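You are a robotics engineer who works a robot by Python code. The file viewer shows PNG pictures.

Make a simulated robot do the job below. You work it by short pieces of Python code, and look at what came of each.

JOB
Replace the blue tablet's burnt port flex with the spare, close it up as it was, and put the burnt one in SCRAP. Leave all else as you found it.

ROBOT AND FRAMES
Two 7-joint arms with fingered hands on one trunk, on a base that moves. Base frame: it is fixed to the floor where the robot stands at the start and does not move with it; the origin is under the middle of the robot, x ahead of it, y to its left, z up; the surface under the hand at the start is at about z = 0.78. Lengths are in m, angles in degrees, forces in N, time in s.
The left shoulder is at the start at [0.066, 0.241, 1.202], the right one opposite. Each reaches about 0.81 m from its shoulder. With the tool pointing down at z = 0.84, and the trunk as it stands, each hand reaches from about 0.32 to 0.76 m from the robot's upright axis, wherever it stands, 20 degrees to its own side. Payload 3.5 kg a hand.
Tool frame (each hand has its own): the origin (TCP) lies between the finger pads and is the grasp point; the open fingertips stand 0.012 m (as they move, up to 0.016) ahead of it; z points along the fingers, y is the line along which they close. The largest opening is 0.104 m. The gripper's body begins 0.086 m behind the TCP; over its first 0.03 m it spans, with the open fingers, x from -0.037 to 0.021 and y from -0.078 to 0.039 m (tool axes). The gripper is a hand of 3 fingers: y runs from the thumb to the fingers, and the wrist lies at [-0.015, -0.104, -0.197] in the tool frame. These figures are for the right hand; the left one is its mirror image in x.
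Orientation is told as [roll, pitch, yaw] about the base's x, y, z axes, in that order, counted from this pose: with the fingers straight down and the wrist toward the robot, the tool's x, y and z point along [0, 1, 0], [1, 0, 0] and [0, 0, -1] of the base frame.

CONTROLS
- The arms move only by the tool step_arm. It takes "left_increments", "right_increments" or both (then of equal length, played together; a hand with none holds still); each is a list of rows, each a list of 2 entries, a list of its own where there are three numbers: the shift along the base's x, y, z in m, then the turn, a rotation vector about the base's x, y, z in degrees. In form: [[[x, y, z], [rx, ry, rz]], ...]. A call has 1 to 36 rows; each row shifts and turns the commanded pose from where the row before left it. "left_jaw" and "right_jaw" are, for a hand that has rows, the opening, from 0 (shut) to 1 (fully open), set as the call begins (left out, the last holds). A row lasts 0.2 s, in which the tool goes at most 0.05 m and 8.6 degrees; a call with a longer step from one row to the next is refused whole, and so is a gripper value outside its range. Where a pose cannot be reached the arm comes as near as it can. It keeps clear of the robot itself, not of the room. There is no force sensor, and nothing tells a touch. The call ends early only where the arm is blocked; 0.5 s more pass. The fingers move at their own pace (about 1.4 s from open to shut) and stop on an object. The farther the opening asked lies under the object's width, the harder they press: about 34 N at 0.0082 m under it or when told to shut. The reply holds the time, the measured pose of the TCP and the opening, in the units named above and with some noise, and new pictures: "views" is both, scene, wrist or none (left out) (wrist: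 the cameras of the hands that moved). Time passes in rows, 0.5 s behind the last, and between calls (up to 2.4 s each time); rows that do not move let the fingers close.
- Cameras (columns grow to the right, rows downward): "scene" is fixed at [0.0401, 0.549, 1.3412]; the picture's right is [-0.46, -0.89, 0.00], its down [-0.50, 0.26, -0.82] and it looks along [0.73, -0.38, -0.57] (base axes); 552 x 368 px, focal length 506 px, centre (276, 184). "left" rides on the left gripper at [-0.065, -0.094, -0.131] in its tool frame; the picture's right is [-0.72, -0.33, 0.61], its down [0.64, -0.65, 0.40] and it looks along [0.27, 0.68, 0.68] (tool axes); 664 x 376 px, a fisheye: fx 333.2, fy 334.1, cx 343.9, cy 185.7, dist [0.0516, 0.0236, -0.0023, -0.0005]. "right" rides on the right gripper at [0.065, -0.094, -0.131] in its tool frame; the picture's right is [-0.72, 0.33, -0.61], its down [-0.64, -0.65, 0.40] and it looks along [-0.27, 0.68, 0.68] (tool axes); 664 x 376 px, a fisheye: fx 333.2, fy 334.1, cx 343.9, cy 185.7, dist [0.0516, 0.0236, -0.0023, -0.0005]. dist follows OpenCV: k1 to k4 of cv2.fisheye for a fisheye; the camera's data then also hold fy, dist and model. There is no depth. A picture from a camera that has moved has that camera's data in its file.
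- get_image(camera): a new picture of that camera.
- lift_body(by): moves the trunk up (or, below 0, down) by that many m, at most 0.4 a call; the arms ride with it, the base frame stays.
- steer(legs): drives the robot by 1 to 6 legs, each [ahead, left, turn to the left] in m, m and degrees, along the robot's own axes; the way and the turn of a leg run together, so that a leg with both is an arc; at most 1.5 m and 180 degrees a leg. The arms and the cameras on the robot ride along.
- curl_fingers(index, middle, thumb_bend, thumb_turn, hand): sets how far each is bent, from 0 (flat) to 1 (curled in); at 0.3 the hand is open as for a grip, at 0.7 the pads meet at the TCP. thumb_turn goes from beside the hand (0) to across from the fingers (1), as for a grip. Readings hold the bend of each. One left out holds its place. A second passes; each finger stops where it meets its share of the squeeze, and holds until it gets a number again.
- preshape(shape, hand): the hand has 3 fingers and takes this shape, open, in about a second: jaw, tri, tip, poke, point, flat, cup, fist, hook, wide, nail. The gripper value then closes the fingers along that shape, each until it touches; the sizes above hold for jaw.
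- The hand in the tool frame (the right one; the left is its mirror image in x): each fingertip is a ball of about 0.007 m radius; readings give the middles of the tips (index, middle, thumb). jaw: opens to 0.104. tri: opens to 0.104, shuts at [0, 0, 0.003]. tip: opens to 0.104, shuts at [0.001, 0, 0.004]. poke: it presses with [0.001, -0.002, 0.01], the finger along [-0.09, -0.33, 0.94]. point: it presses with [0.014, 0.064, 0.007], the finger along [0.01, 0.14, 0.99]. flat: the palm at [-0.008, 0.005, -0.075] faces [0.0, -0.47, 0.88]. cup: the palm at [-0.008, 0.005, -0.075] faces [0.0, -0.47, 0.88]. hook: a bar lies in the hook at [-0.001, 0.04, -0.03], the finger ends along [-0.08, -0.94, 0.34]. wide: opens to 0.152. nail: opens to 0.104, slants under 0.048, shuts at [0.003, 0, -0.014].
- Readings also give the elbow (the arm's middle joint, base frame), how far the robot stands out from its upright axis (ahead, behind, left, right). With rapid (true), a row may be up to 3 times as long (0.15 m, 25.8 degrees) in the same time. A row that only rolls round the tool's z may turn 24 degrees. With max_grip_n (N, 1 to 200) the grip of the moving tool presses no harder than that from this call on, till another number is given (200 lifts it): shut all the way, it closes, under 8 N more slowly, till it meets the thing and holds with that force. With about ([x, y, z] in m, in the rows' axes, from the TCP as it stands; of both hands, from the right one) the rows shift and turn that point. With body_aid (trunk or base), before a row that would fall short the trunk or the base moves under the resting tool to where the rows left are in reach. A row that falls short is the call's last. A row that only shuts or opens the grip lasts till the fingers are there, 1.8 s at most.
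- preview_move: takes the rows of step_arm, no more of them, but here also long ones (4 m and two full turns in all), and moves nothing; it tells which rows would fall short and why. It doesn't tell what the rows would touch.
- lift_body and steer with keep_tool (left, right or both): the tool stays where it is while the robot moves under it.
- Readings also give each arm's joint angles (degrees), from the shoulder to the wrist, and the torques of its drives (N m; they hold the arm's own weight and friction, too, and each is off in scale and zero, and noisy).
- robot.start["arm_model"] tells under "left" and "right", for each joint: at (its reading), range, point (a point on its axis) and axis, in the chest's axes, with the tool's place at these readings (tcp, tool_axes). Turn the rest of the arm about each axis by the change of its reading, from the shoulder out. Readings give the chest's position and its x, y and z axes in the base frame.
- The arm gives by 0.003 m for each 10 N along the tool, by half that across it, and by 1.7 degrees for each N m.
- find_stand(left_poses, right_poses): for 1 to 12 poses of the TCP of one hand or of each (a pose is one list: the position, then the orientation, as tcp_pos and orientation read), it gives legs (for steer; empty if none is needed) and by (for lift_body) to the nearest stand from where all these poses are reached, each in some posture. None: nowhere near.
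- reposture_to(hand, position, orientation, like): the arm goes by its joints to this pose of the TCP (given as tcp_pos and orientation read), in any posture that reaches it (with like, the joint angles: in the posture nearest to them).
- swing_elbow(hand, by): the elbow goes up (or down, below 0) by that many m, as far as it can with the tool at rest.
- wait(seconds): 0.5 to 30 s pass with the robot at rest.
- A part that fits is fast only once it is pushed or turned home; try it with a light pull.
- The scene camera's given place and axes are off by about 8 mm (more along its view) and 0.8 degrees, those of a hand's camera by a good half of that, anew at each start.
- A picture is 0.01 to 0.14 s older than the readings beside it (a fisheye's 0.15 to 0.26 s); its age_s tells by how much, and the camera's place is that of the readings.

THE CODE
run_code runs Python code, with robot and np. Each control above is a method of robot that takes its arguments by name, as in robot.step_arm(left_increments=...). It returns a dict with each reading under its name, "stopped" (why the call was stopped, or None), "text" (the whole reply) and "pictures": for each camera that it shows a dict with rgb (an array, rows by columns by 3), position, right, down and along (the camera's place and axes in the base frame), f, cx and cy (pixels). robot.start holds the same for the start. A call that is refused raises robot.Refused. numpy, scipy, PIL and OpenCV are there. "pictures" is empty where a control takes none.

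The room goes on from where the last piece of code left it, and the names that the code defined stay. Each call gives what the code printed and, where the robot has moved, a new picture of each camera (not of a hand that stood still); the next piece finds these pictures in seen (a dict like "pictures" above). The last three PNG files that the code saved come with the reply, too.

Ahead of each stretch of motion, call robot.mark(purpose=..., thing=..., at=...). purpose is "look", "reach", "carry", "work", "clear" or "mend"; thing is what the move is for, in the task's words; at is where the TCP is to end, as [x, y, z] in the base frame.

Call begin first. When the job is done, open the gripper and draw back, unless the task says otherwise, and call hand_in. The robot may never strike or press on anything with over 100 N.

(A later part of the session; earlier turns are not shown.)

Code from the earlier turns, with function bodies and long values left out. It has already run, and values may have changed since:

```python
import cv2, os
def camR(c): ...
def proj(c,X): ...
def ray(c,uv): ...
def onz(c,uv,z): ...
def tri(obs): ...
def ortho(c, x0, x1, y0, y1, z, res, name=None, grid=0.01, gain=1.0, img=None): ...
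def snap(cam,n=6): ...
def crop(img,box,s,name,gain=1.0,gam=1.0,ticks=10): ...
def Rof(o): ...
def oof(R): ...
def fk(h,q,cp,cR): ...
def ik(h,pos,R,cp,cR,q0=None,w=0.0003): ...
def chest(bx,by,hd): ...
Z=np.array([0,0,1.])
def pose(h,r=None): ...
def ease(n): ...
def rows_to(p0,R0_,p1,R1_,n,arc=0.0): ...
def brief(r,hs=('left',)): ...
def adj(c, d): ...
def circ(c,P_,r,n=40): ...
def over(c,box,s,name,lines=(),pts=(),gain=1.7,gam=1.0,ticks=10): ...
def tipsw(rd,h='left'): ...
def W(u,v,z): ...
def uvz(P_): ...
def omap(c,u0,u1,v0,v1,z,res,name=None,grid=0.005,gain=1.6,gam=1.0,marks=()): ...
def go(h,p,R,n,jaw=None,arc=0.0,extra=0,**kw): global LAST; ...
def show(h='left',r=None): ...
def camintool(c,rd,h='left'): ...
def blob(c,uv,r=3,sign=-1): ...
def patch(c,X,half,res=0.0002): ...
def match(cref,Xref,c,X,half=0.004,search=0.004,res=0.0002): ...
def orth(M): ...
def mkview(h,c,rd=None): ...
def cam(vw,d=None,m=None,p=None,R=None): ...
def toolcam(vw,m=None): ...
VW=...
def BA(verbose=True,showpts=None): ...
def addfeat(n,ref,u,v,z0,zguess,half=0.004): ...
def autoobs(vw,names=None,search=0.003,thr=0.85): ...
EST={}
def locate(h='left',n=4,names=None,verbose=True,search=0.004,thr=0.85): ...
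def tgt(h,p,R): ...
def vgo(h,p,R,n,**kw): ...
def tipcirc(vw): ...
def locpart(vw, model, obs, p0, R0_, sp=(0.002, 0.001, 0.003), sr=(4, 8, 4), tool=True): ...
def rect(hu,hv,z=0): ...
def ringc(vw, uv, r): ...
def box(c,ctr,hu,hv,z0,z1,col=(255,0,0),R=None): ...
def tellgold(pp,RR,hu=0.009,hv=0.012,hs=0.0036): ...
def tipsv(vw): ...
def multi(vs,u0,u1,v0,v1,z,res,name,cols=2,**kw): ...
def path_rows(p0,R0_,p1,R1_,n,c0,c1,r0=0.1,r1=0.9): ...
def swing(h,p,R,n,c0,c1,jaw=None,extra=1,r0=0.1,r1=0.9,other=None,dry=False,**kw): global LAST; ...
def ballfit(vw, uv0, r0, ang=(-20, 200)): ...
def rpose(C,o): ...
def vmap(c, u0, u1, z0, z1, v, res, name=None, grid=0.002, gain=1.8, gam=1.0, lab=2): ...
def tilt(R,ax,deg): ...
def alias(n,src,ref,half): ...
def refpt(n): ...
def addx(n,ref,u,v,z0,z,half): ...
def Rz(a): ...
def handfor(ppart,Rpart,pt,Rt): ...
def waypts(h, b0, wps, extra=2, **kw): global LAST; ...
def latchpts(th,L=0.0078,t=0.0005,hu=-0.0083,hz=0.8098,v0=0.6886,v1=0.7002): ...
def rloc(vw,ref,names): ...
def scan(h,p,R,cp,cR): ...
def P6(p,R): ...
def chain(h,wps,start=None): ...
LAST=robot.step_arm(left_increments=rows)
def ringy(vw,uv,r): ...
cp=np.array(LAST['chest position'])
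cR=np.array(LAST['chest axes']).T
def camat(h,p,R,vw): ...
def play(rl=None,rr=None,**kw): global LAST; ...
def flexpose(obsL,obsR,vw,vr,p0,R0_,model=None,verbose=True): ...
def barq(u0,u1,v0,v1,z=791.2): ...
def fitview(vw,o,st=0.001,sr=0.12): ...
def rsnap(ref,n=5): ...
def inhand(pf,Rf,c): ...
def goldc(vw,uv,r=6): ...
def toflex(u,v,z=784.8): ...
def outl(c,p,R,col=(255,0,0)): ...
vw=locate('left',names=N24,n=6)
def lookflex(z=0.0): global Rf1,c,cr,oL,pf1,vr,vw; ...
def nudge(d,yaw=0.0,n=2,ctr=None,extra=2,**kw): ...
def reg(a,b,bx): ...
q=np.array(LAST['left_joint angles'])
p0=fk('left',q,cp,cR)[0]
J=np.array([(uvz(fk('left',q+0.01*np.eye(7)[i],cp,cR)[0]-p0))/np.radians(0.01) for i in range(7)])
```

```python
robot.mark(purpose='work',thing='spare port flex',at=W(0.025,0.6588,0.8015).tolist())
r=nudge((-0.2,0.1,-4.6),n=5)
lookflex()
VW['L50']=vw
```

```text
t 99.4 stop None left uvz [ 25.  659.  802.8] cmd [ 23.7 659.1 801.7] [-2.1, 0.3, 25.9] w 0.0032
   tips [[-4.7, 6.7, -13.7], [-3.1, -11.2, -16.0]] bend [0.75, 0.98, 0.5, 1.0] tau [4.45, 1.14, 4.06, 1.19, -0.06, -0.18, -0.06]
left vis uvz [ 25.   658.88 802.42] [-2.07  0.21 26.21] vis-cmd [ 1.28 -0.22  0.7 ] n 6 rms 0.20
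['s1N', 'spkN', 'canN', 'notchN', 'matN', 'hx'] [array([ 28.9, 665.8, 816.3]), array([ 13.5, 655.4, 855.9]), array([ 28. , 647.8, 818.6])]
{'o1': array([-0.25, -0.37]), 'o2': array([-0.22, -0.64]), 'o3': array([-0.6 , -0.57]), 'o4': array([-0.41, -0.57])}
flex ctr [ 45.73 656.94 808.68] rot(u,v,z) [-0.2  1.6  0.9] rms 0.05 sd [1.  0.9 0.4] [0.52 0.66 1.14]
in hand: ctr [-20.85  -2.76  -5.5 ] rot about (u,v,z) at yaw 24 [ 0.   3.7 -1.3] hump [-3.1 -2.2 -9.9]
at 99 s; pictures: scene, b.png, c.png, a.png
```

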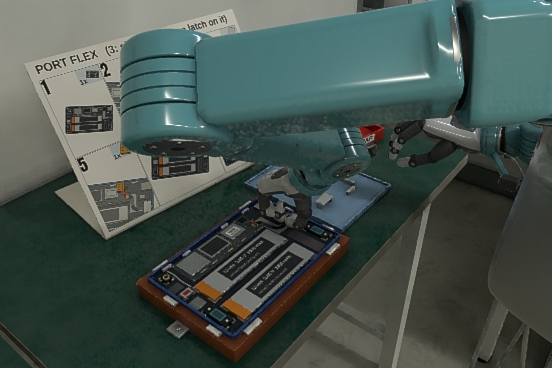

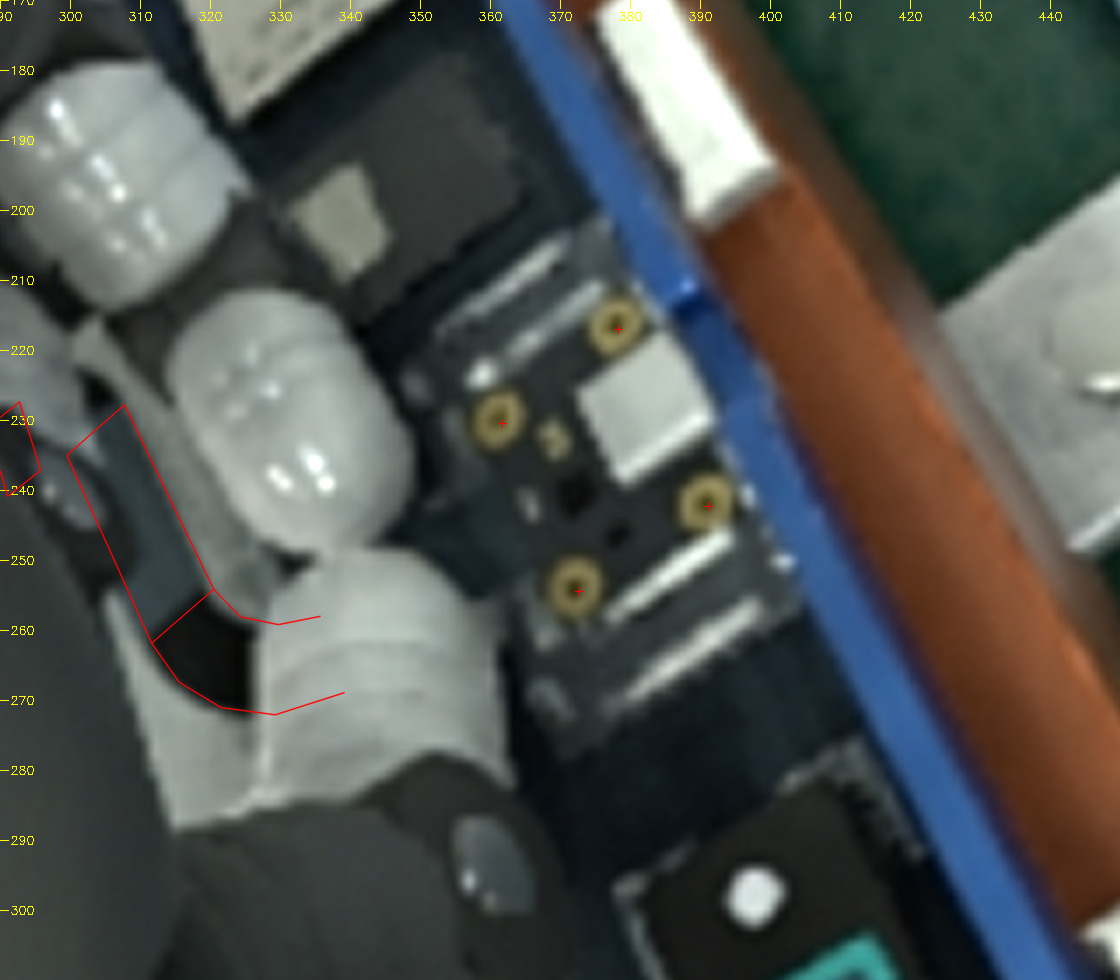

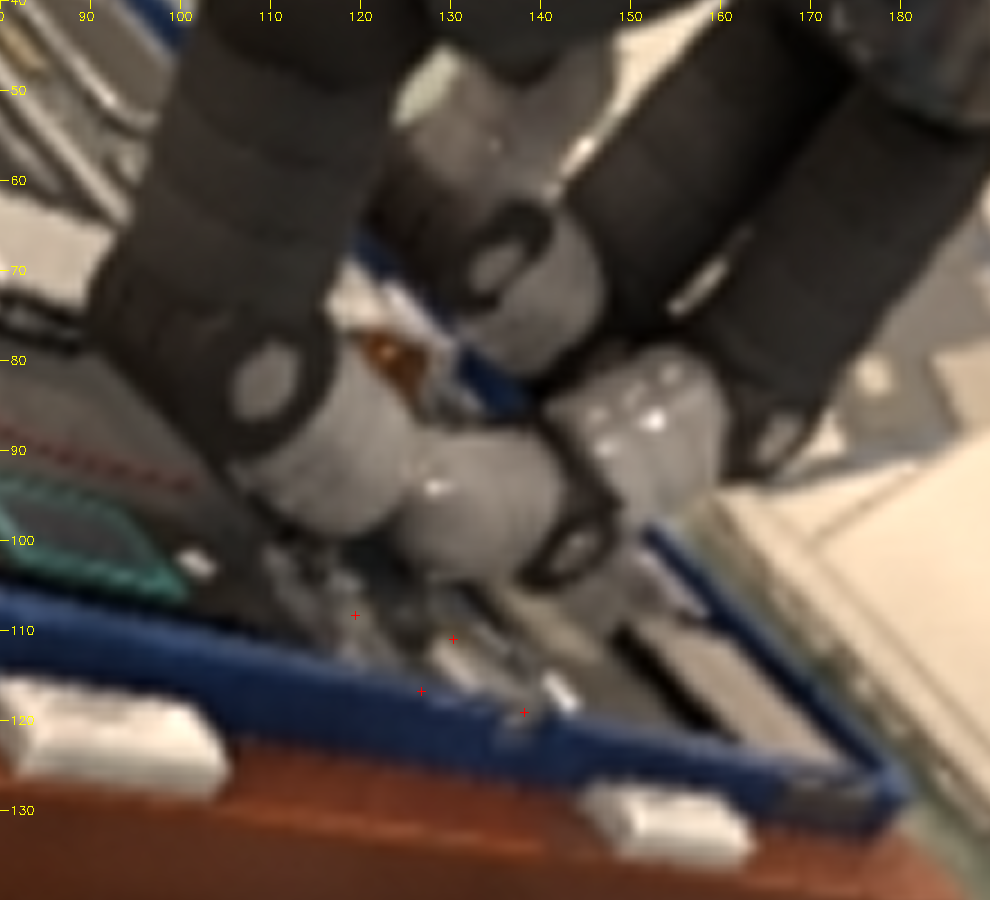

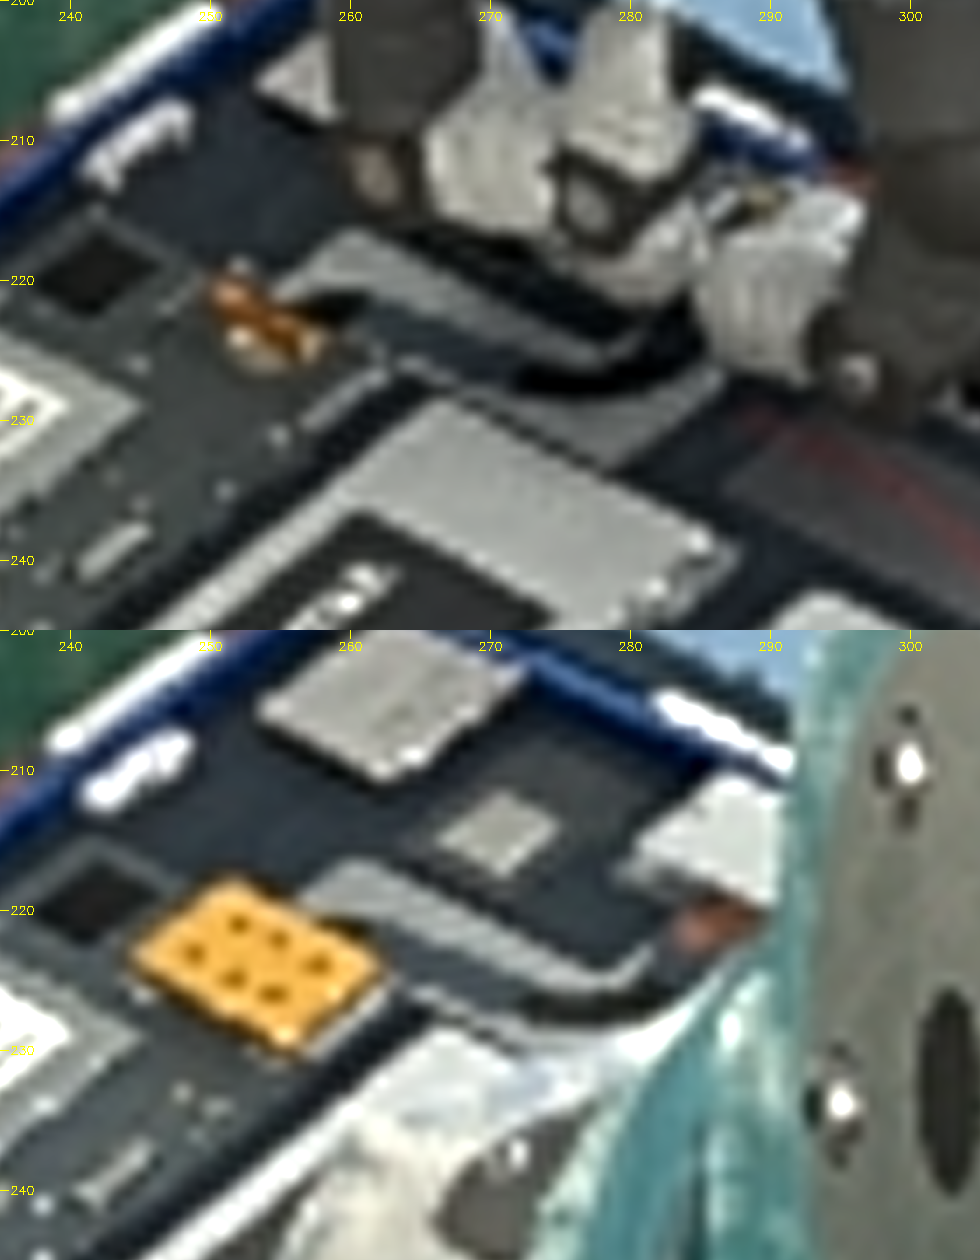

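```python
robot.mark(purpose='work',thing='spare port flex',at=W(0.025,0.6588,0.7995).tolist())
r=nudge((0.0,-0.2,-5.0),n=5)
lookflex()
VW['L51']=vw
TAU0=np.array([5.6,1.6,4.65,1.55,-0.39,-0.35,0.03])
def force(tau,tau0,q=None):
    q=np.array(LAST['left_joint angles']) if q is None else q; p0=fk('left',q,cp,cR)[0]
    J=np.array([(uvz(fk('left',q+0.01*np.eye(7)[i],cp,cR)[0]-p0))/np.radians(0.01) for i in range(7)])
    w=1/np.array([0.6,0.6,0.3,0.3,0.1,0.25,0.05])
    F=np.linalg.lstsq(J*w[:,None],-(np.array(tau)-tau0)*w,rcond=None)[0]; return F.round(1)
for nm in ['L46','L47','L48','L49','L50','L51']: print(nm,force(VW[nm]['rd']['left_joint torques'],TAU0))
```

```text
t 100.9 stop None left uvz [ 24.6 659.6 801.5] cmd [ 23.7 658.9 796.7] [-2.3, 0.1, 25.9] w 0.0049
   tips [[-4.3, 7.7, -14.9], [-3.6, -11.4, -15.9]] bend [0.76, 0.98, 0.5, 1.0] tau [3.08, 1.81, 1.43, 0.94, 0.5, 0.38, -0.06]
left vis uvz [ 25.29 659.09 800.63] [-2.22  0.08 26.21] vis-cmd [1.57 0.19 3.91] n 6 rms 0.14
['s1N', 'spkN', 'canN', 'notchN', 'matN', 'hx'] [array([ 28.7, 667. , 815.7]), array([ 15. , 656. , 854.8]), array([ 28.7, 647.8, 816.7])]
{'o1': array([-0.16, -0.72]), 'o2': array([-0.13, -0.76]), 'o3': array([-0.26, -0.87]), 'o4': array([-0.2 , -0.55])}
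flex ctr [ 45.99 656.71 809.06] rot(u,v,z) [0.1 0.1 0.4] rms 0.07 sd [1.  0.9 0.4] [0.51 0.65 1.09]
in hand: ctr [-20.9   -3.19  -7.63] rot about (u,v,z) at yaw 24 [ 0.2  2.3 -1.8] hump [ -3.   -2.5 -11.5]
L46 [-0.4  0.5  1.4]
L47 [-0.9 -0.2  5.7]
L48 [ 2.9 -0.1 -1.8]
L49 [ 1.1  0.4 -1.6]
L50 [-0.   0.   3.2]
L51 [-0.5  0.1 10.5]
at 101 s; pictures: scene, b.png, c.png, a.png
```

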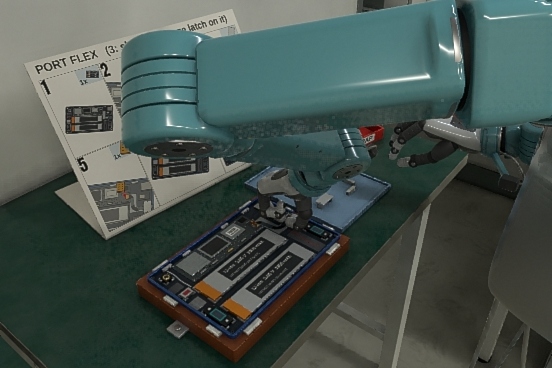

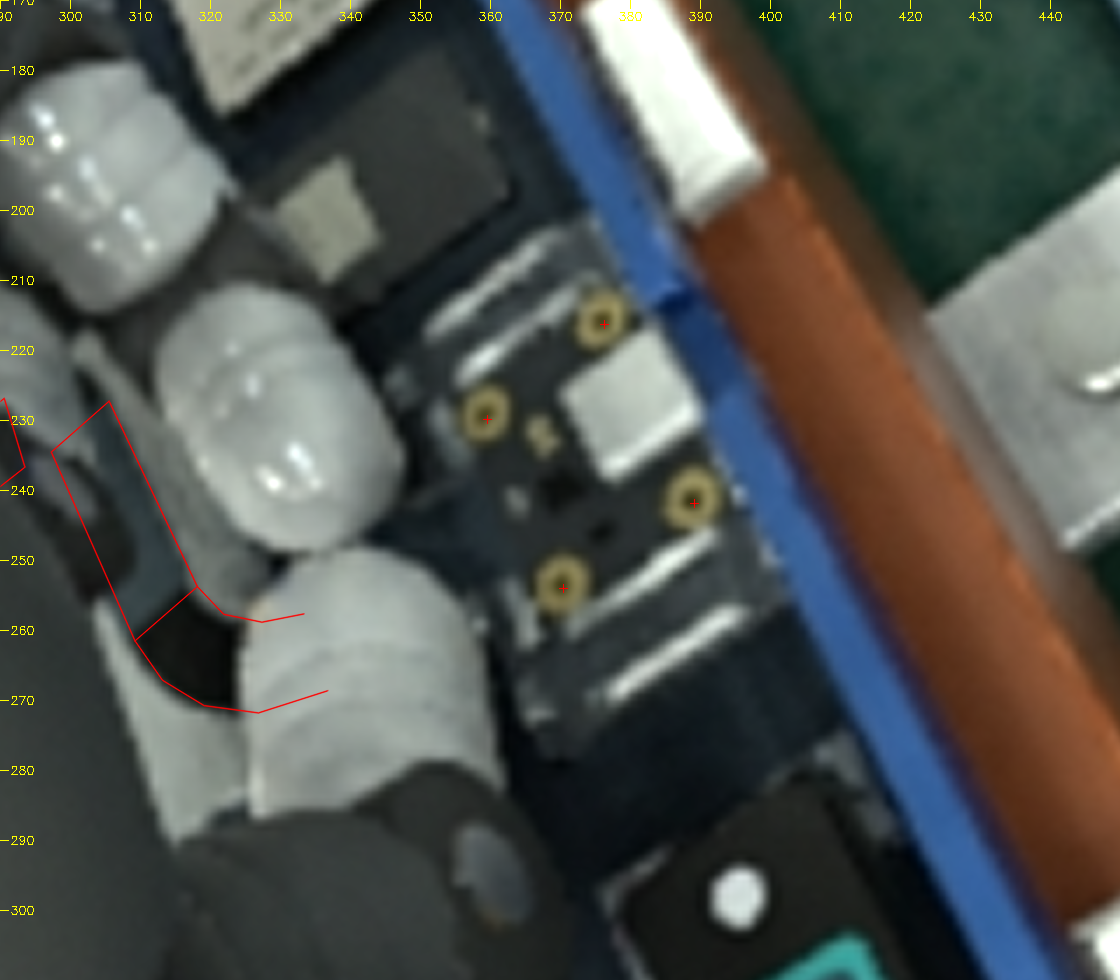

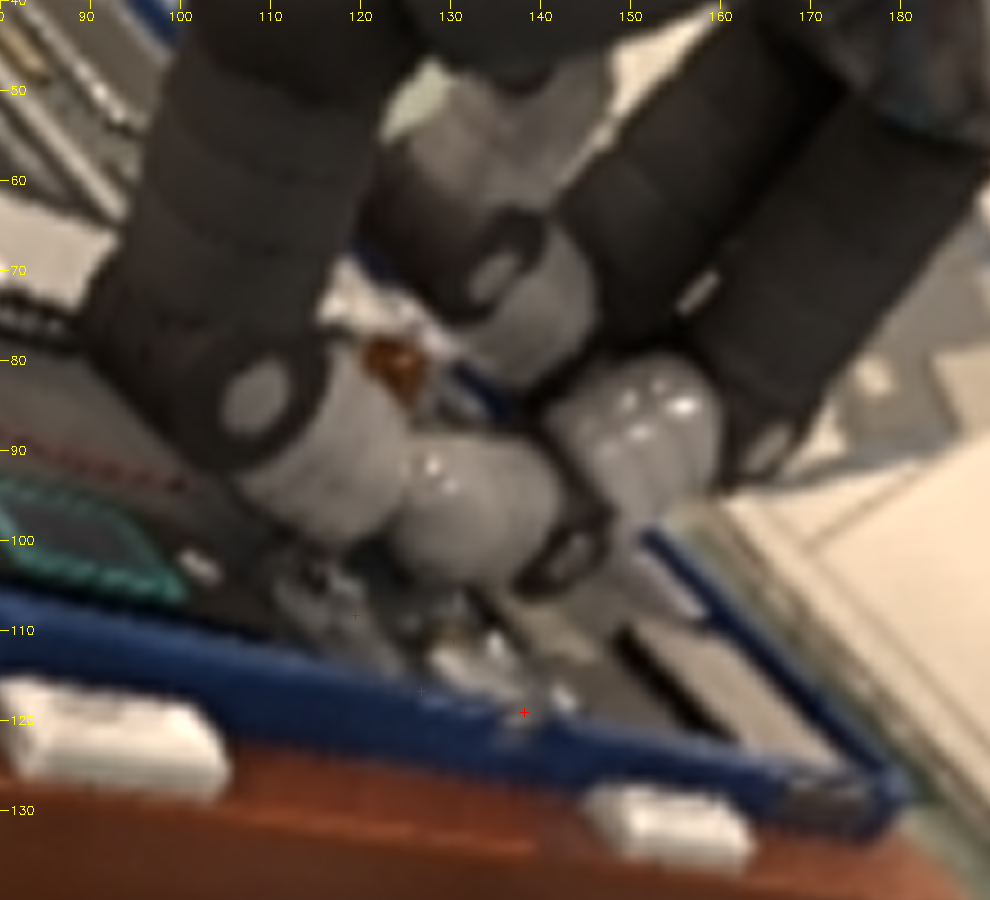

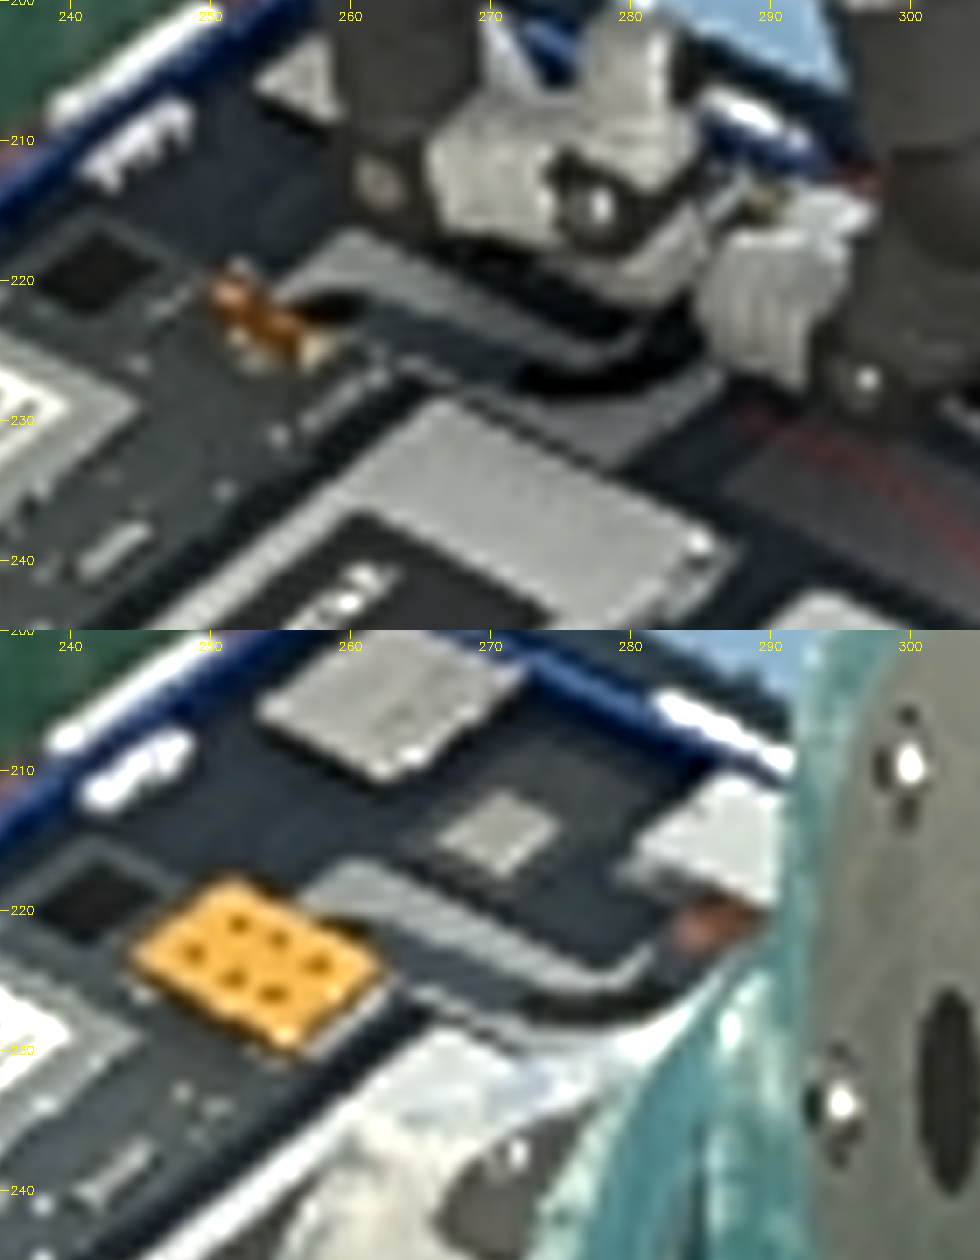

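```python
r=nudge((-0.1,-0.4,-3.8),n=4)
lookflex()
VW['L52']=vw
print(force(vw['rd']['left_joint torques'],TAU0))
```

```text
t 102.2 stop None left uvz [ 24.9 659.5 799.9] cmd [ 23.6 658.5 792.9] [-2.2, 0.0, 26.0] w 0.0064
   tips [[-4.3, 7.7, -14.9], [-2.8, -11.2, -17.0]] bend [0.76, 0.98, 1.0, 1.0] tau [1.66, 1.28, -0.02, 0.06, 0.82, 0.99, -0.11]
left vis uvz [ 25.46 659.04 799.67] [-2.29 -0.08 26.23] vis-cmd [1.83 0.54 6.75] n 6 rms 0.23
['s1N', 'spkN', 'canN', 'notchN', 'matN', 'hx'] [array([ 28.9, 666.9, 814.7]), array([ 15.1, 655.8, 853.8]), array([ 28. , 647.9, 816.7])]
{'o1': array([-0.2, -0.6]), 'o2': array([ 0.  , -0.86]), 'o3': array([-0.22, -0.89]), 'o4': array([-0.22, -0.83])}
flex ctr [ 45.68 657.37 808.11] rot(u,v,z) [0.3 1.1 0.6] rms 0.06 sd [1.  0.9 0.4] [0.52 0.66 1.1 ]
in hand: ctr [-20.47  -2.44  -7.63] rot about (u,v,z) at yaw 24 [ 0.2  3.4 -1.6] hump [ -2.7  -1.9 -11.9]
[-2.1 -1.7 18.5]
at 102 s; pictures: scene, b.png, c.png, a.png
```

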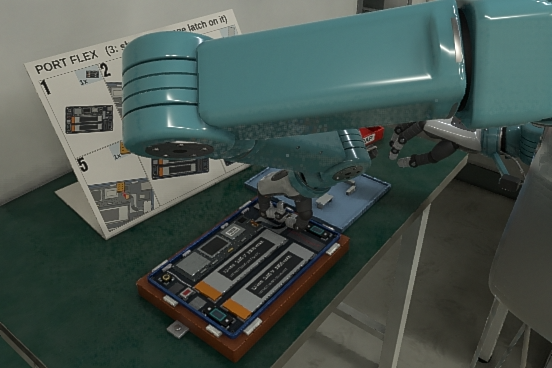

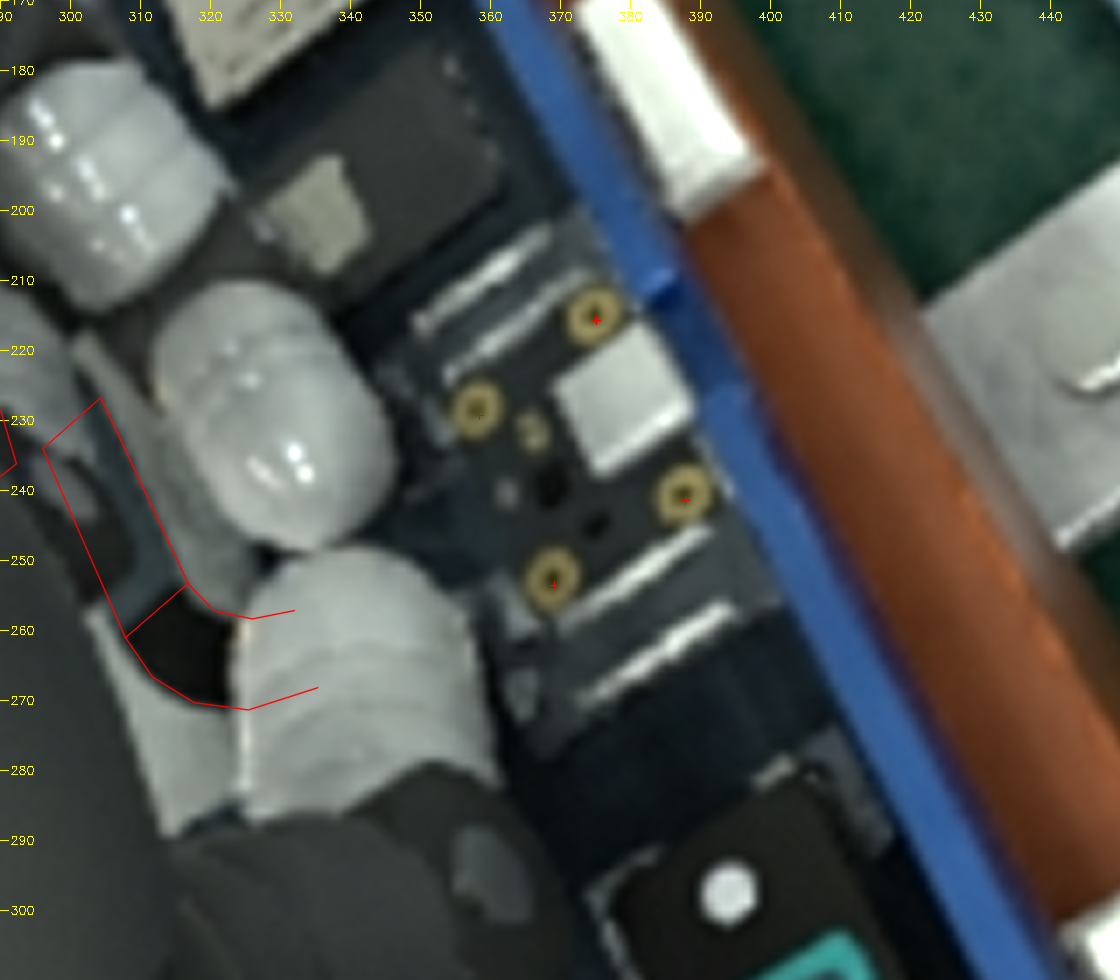

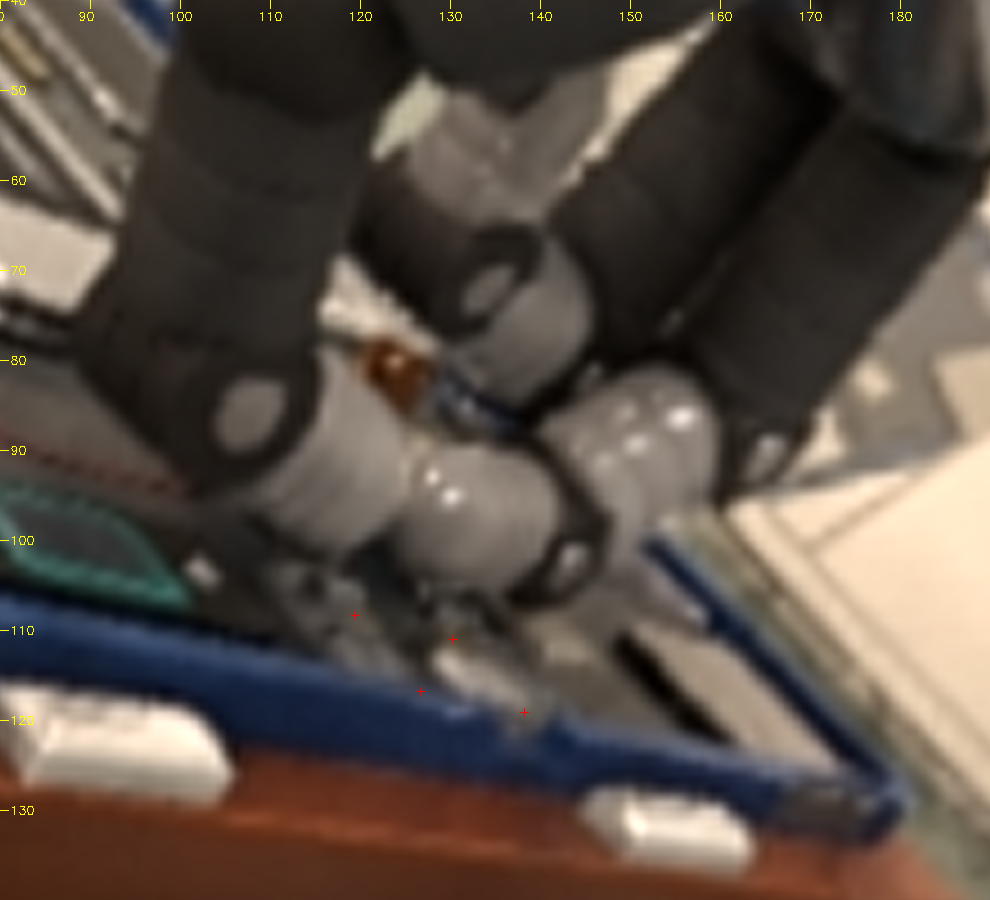

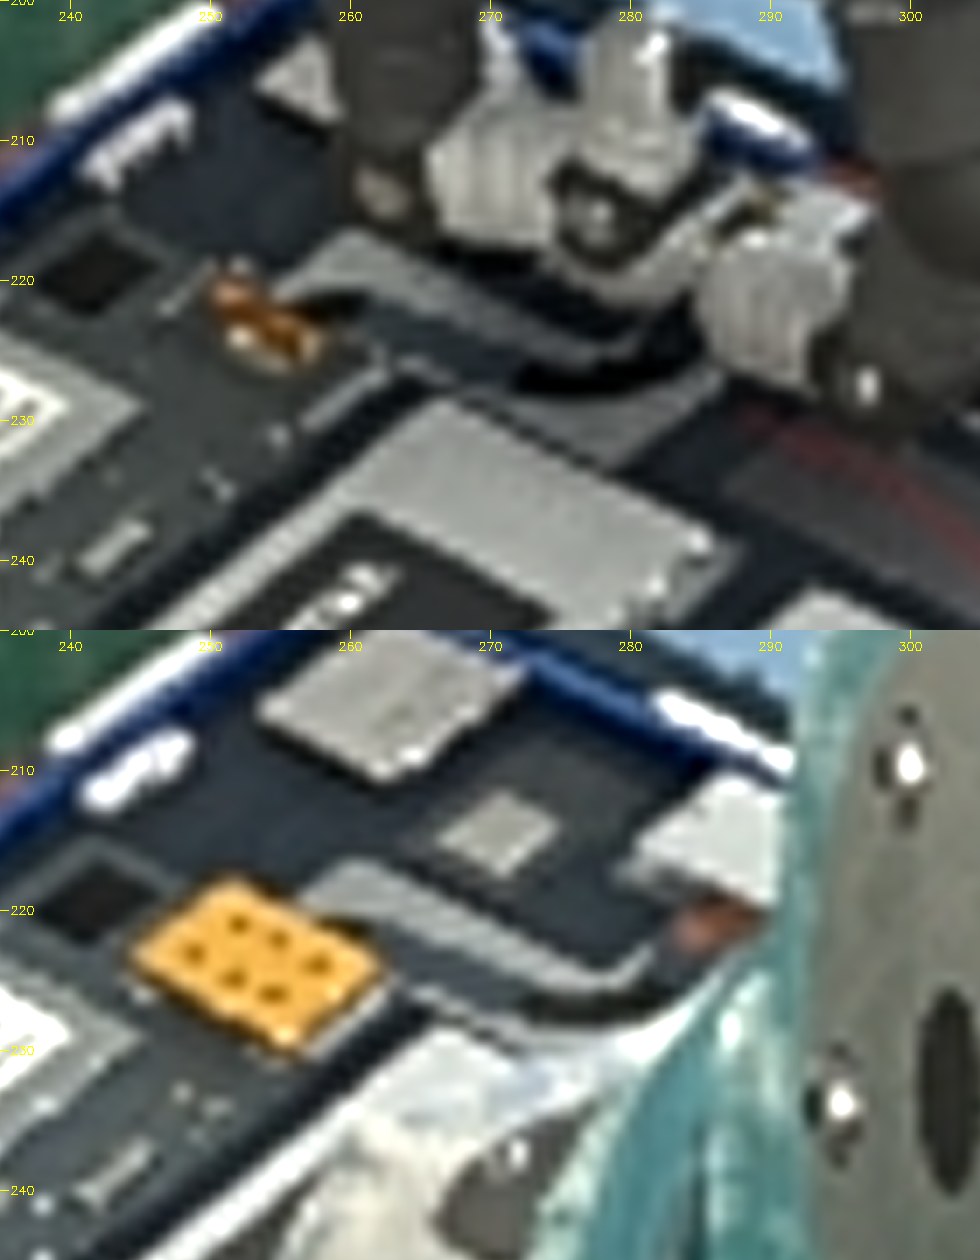

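```python
robot.mark(purpose='work',thing='spare port flex',at=W(0.025,0.6588,0.8035).tolist())
r=nudge((0.2,0.5,12.8),n=6)
lookflex()
VW['L53']=vw
print(force(vw['rd']['left_joint torques'],TAU0))
print('index',reg(VW['L43'],vw,(322,208,352,250)),'mid phalanx',reg(VW['L43'],vw,(292,176,324,218)),'thumb',reg(VW['L43'],vw,(326,246,364,292)))
```

```text
t 103.9 stop None left uvz [ 24.7 658.6 805.2] cmd [ 23.8 659.  805.7] [-1.9, 0.2, 26.0] w 0.0034
   tips [[-3.8, 6.9, -15.0], [-3.3, -11.4, -15.1]] bend [0.75, 0.97, 0.5, 1.0] tau [5.37, 1.68, 4.43, 1.52, -0.33, -0.67, 0.0]
left vis uvz [ 25.58 658.73 803.77] [-2.    0.27 26.14] vis-cmd [ 1.75 -0.27 -1.95] n 6 rms 0.12
['s1N', 'spkN', 'canN', 'notchN', 'matN', 'hx'] [array([ 28.6, 665.8, 818.9]), array([ 15.3, 655.1, 857.4]), array([ 28.8, 647.5, 819. ])]
{'o1': array([-0.51,  0.28]), 'o2': array([-0.38,  0.08]), 'o3': array([-1.3 , -0.93]), 'o4': array([-1.21, -0.55])}
flex ctr [ 44.9  658.01 807.11] rot(u,v,z) [1.5 5.6 0.3] rms 0.10 sd [1.1 1.  0.4] [0.54 0.7  1.2 ]
in hand: ctr [-19.39  -1.46  -2.66] rot about (u,v,z) at yaw 24 [ 1.8  7.6 -1.9] hump [-2.  -0.9 -8.2]
[ 1.   0.3 -0.6]
index (np.float64(-0.4), np.float64(0.81), 0.96) mid phalanx (np.float64(-0.64), np.float64(0.82), 0.93) thumb (np.float64(-0.8), np.float64(-0.35), 0.97)
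at 104 s; pictures: scene, left, b.png, c.png, a.png
```

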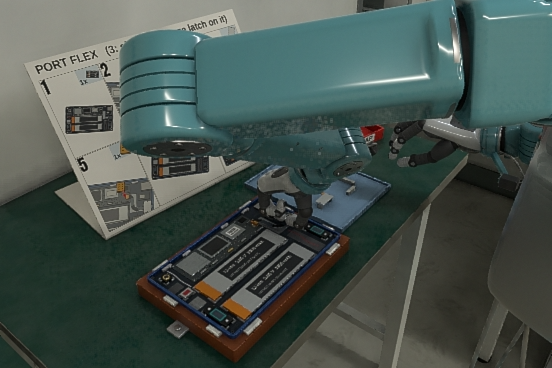

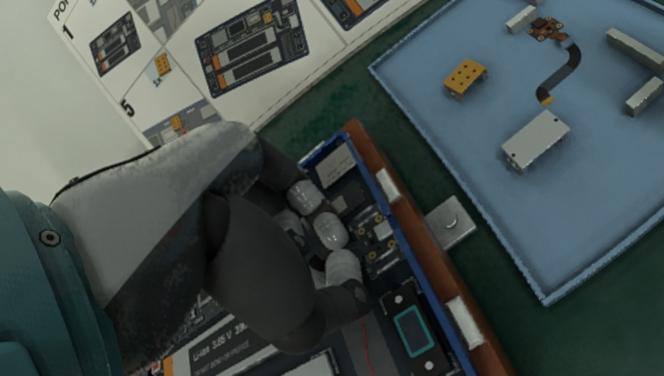

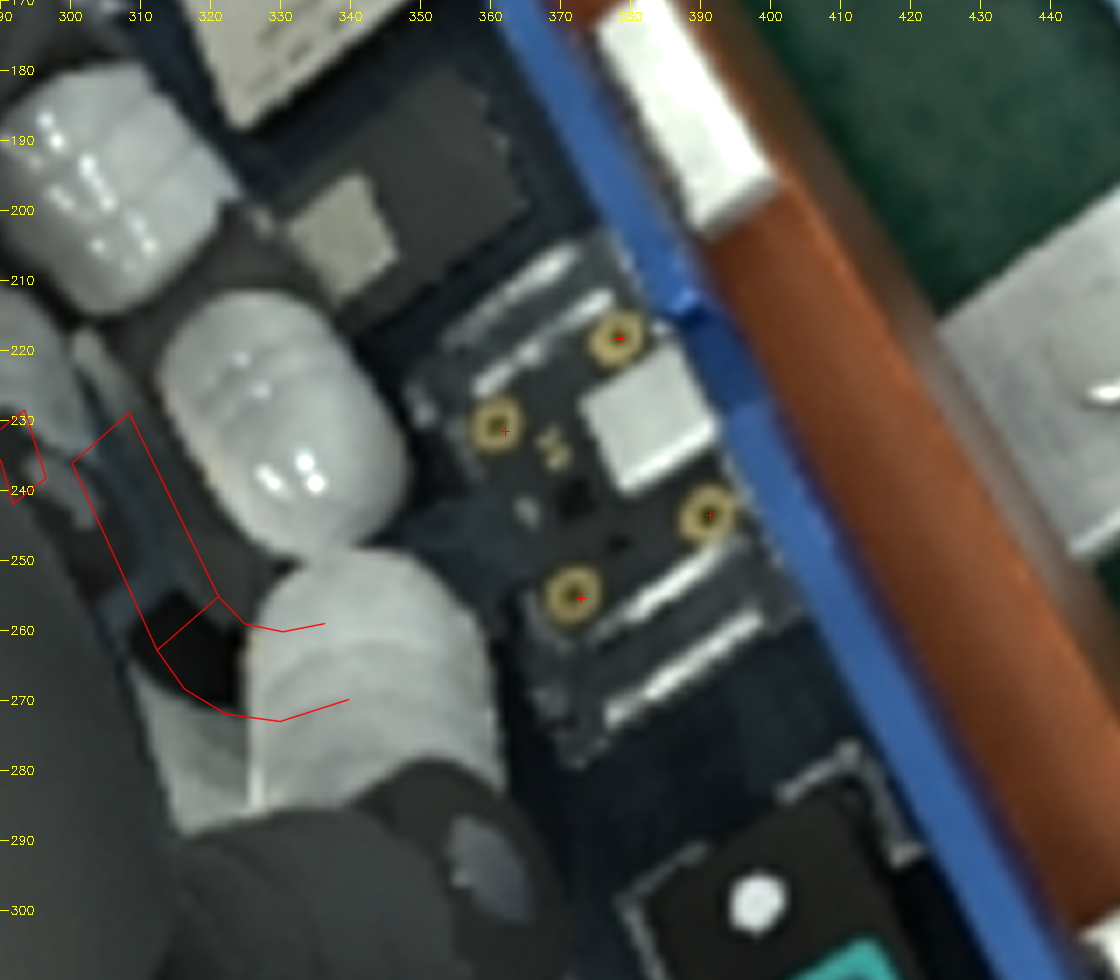

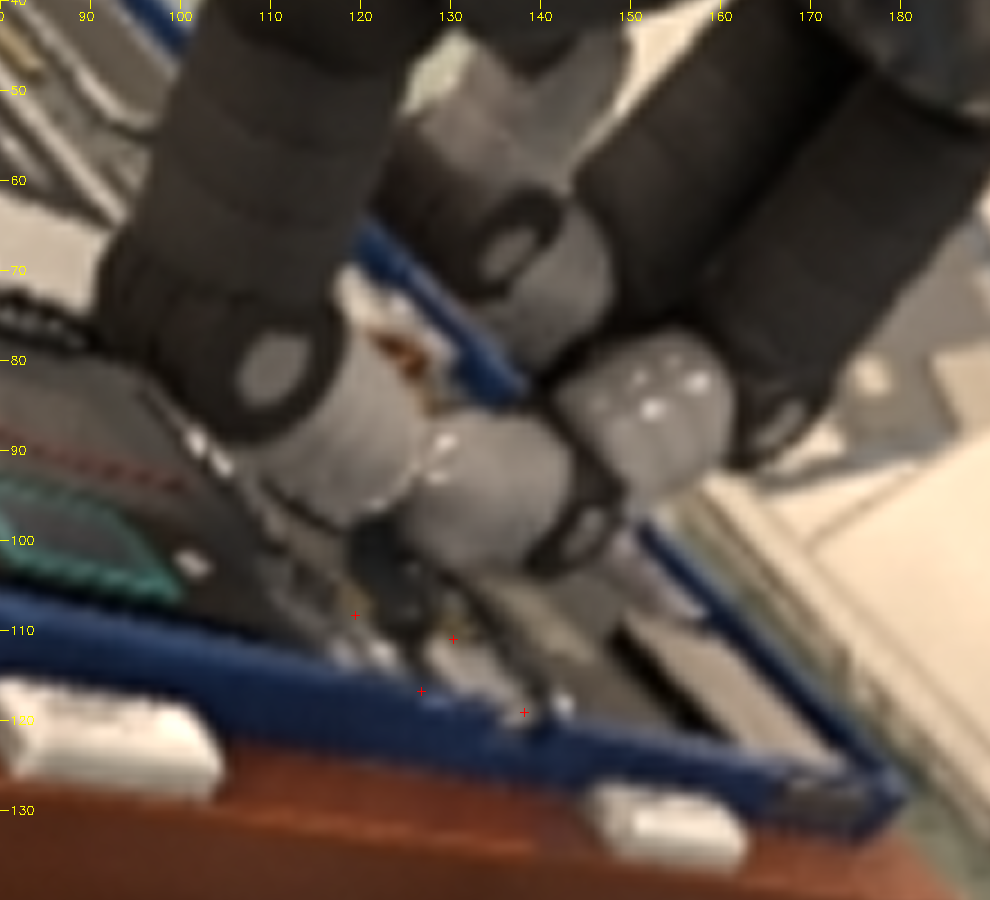

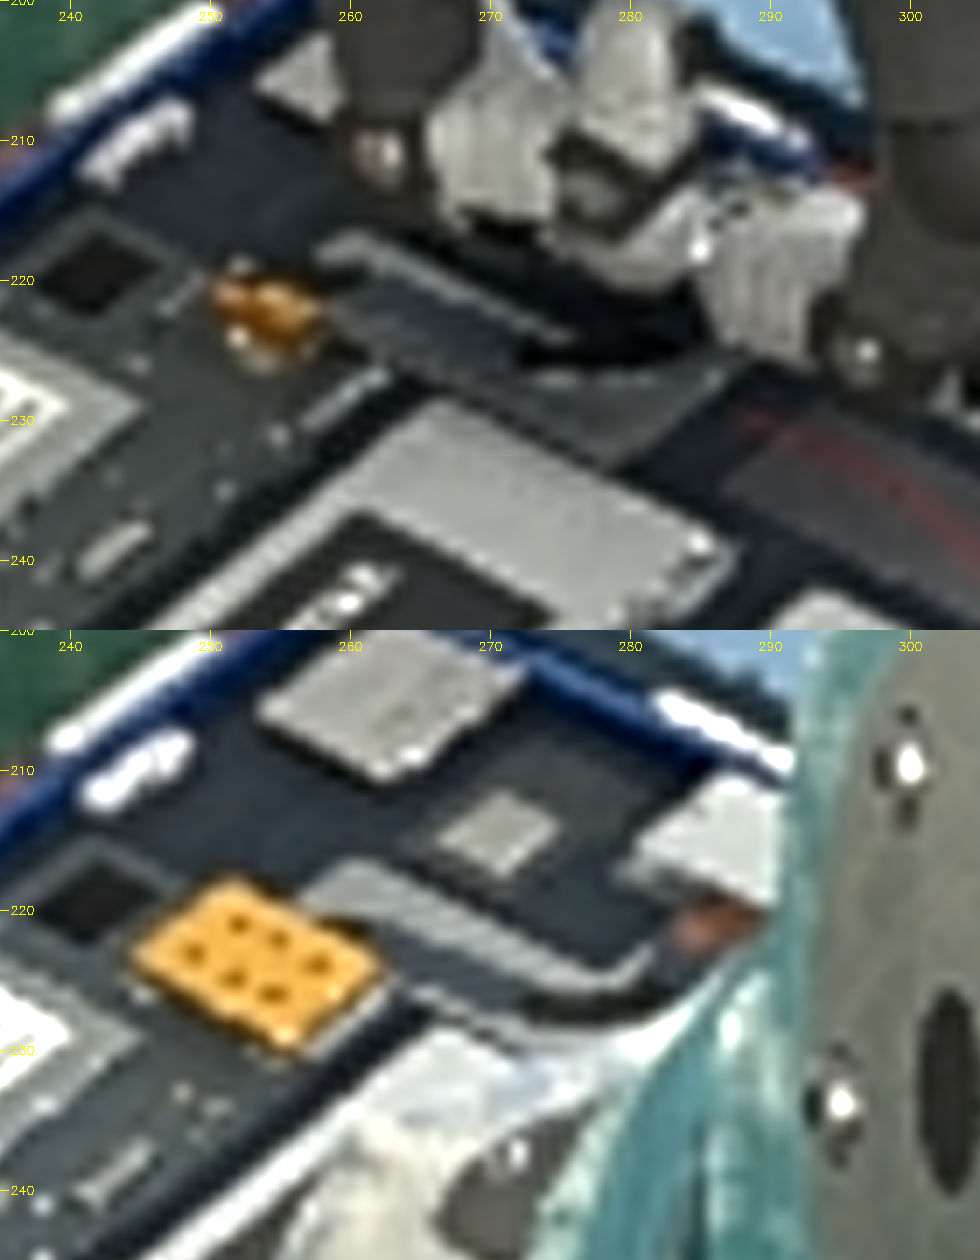

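```python
robot.mark(purpose='carry',thing='spare port flex',at=W(0.025,0.6586,0.8015).tolist())
r=nudge((-0.1,-0.2,-4.2),n=4,extra=1)
print(force(LAST['left_joint torques'],TAU0))
robot.mark(purpose='clear',thing='spare port flex',at=W(0.025,0.6586,0.8015).tolist())
r=nudge((0,0,0.8),n=2,jaw=0.15,extra=2)
lookflex()
VW['L54']=vw
```

```text
t 105.4 stop None left uvz [ 23.3 658.7 802. ] cmd [ 23.7 658.8 801.5] [-2.0, 0.3, 26.0] w 0.0038
   tips [[-3.8, 6.9, -15.0], [-2.5, -10.5, -15.7]] bend [0.75, 0.97, 0.5, 1.0] tau [4.67, 2.08, 3.39, 1.15, -0.02, -0.2, -0.04]
[0.7 0.  3.5]
t 107.2 stop None left uvz [ 23.1 658.4 801.6] cmd [ 23.7 658.8 802.3] [-1.8, 0.3, 25.9] w 0.0154
   tips [[-2.8, 15.5, -14.1], [-1.7, -15.7, -16.4]] bend [0.73, 0.93, 0.5, 1.0] tau [5.87, 2.22, 4.67, 1.86, -0.38, -0.23, 0.04]
left vis uvz [ 25.26 658.52 800.93] [-1.91  0.23 26.16] vis-cmd [ 1.54 -0.28 -1.38] n 6 rms 0.14
['s1N', 'spkN', 'canN', 'notchN', 'matN', 'hx'] [array([ 27. , 674.1, 815.1]), array([ 15.6, 653.7, 849.1]), array([ 27. , 642.9, 817.4])]
{'o1': array([-0.01, -0.02]), 'o2': array([-0.17, -0.34]), 'o3': array([-0.2, -0.2]), 'o4': array([-0.15,  0.04])}
flex ctr [ 45.88 656.41 809.05] rot(u,v,z) [-0.7  0.2  0.7] rms 0.10 sd [0.9 0.9 0.4] [0.51 0.66 1.1 ]
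in hand: ctr [-20.78  -2.91  -7.41] rot about (u,v,z) at yaw 24 [-0.5  2.1 -1.5] hump [ -2.9  -2.3 -11.3]
at 107 s; pictures: scene, left, b.png, c.png, a.png
```

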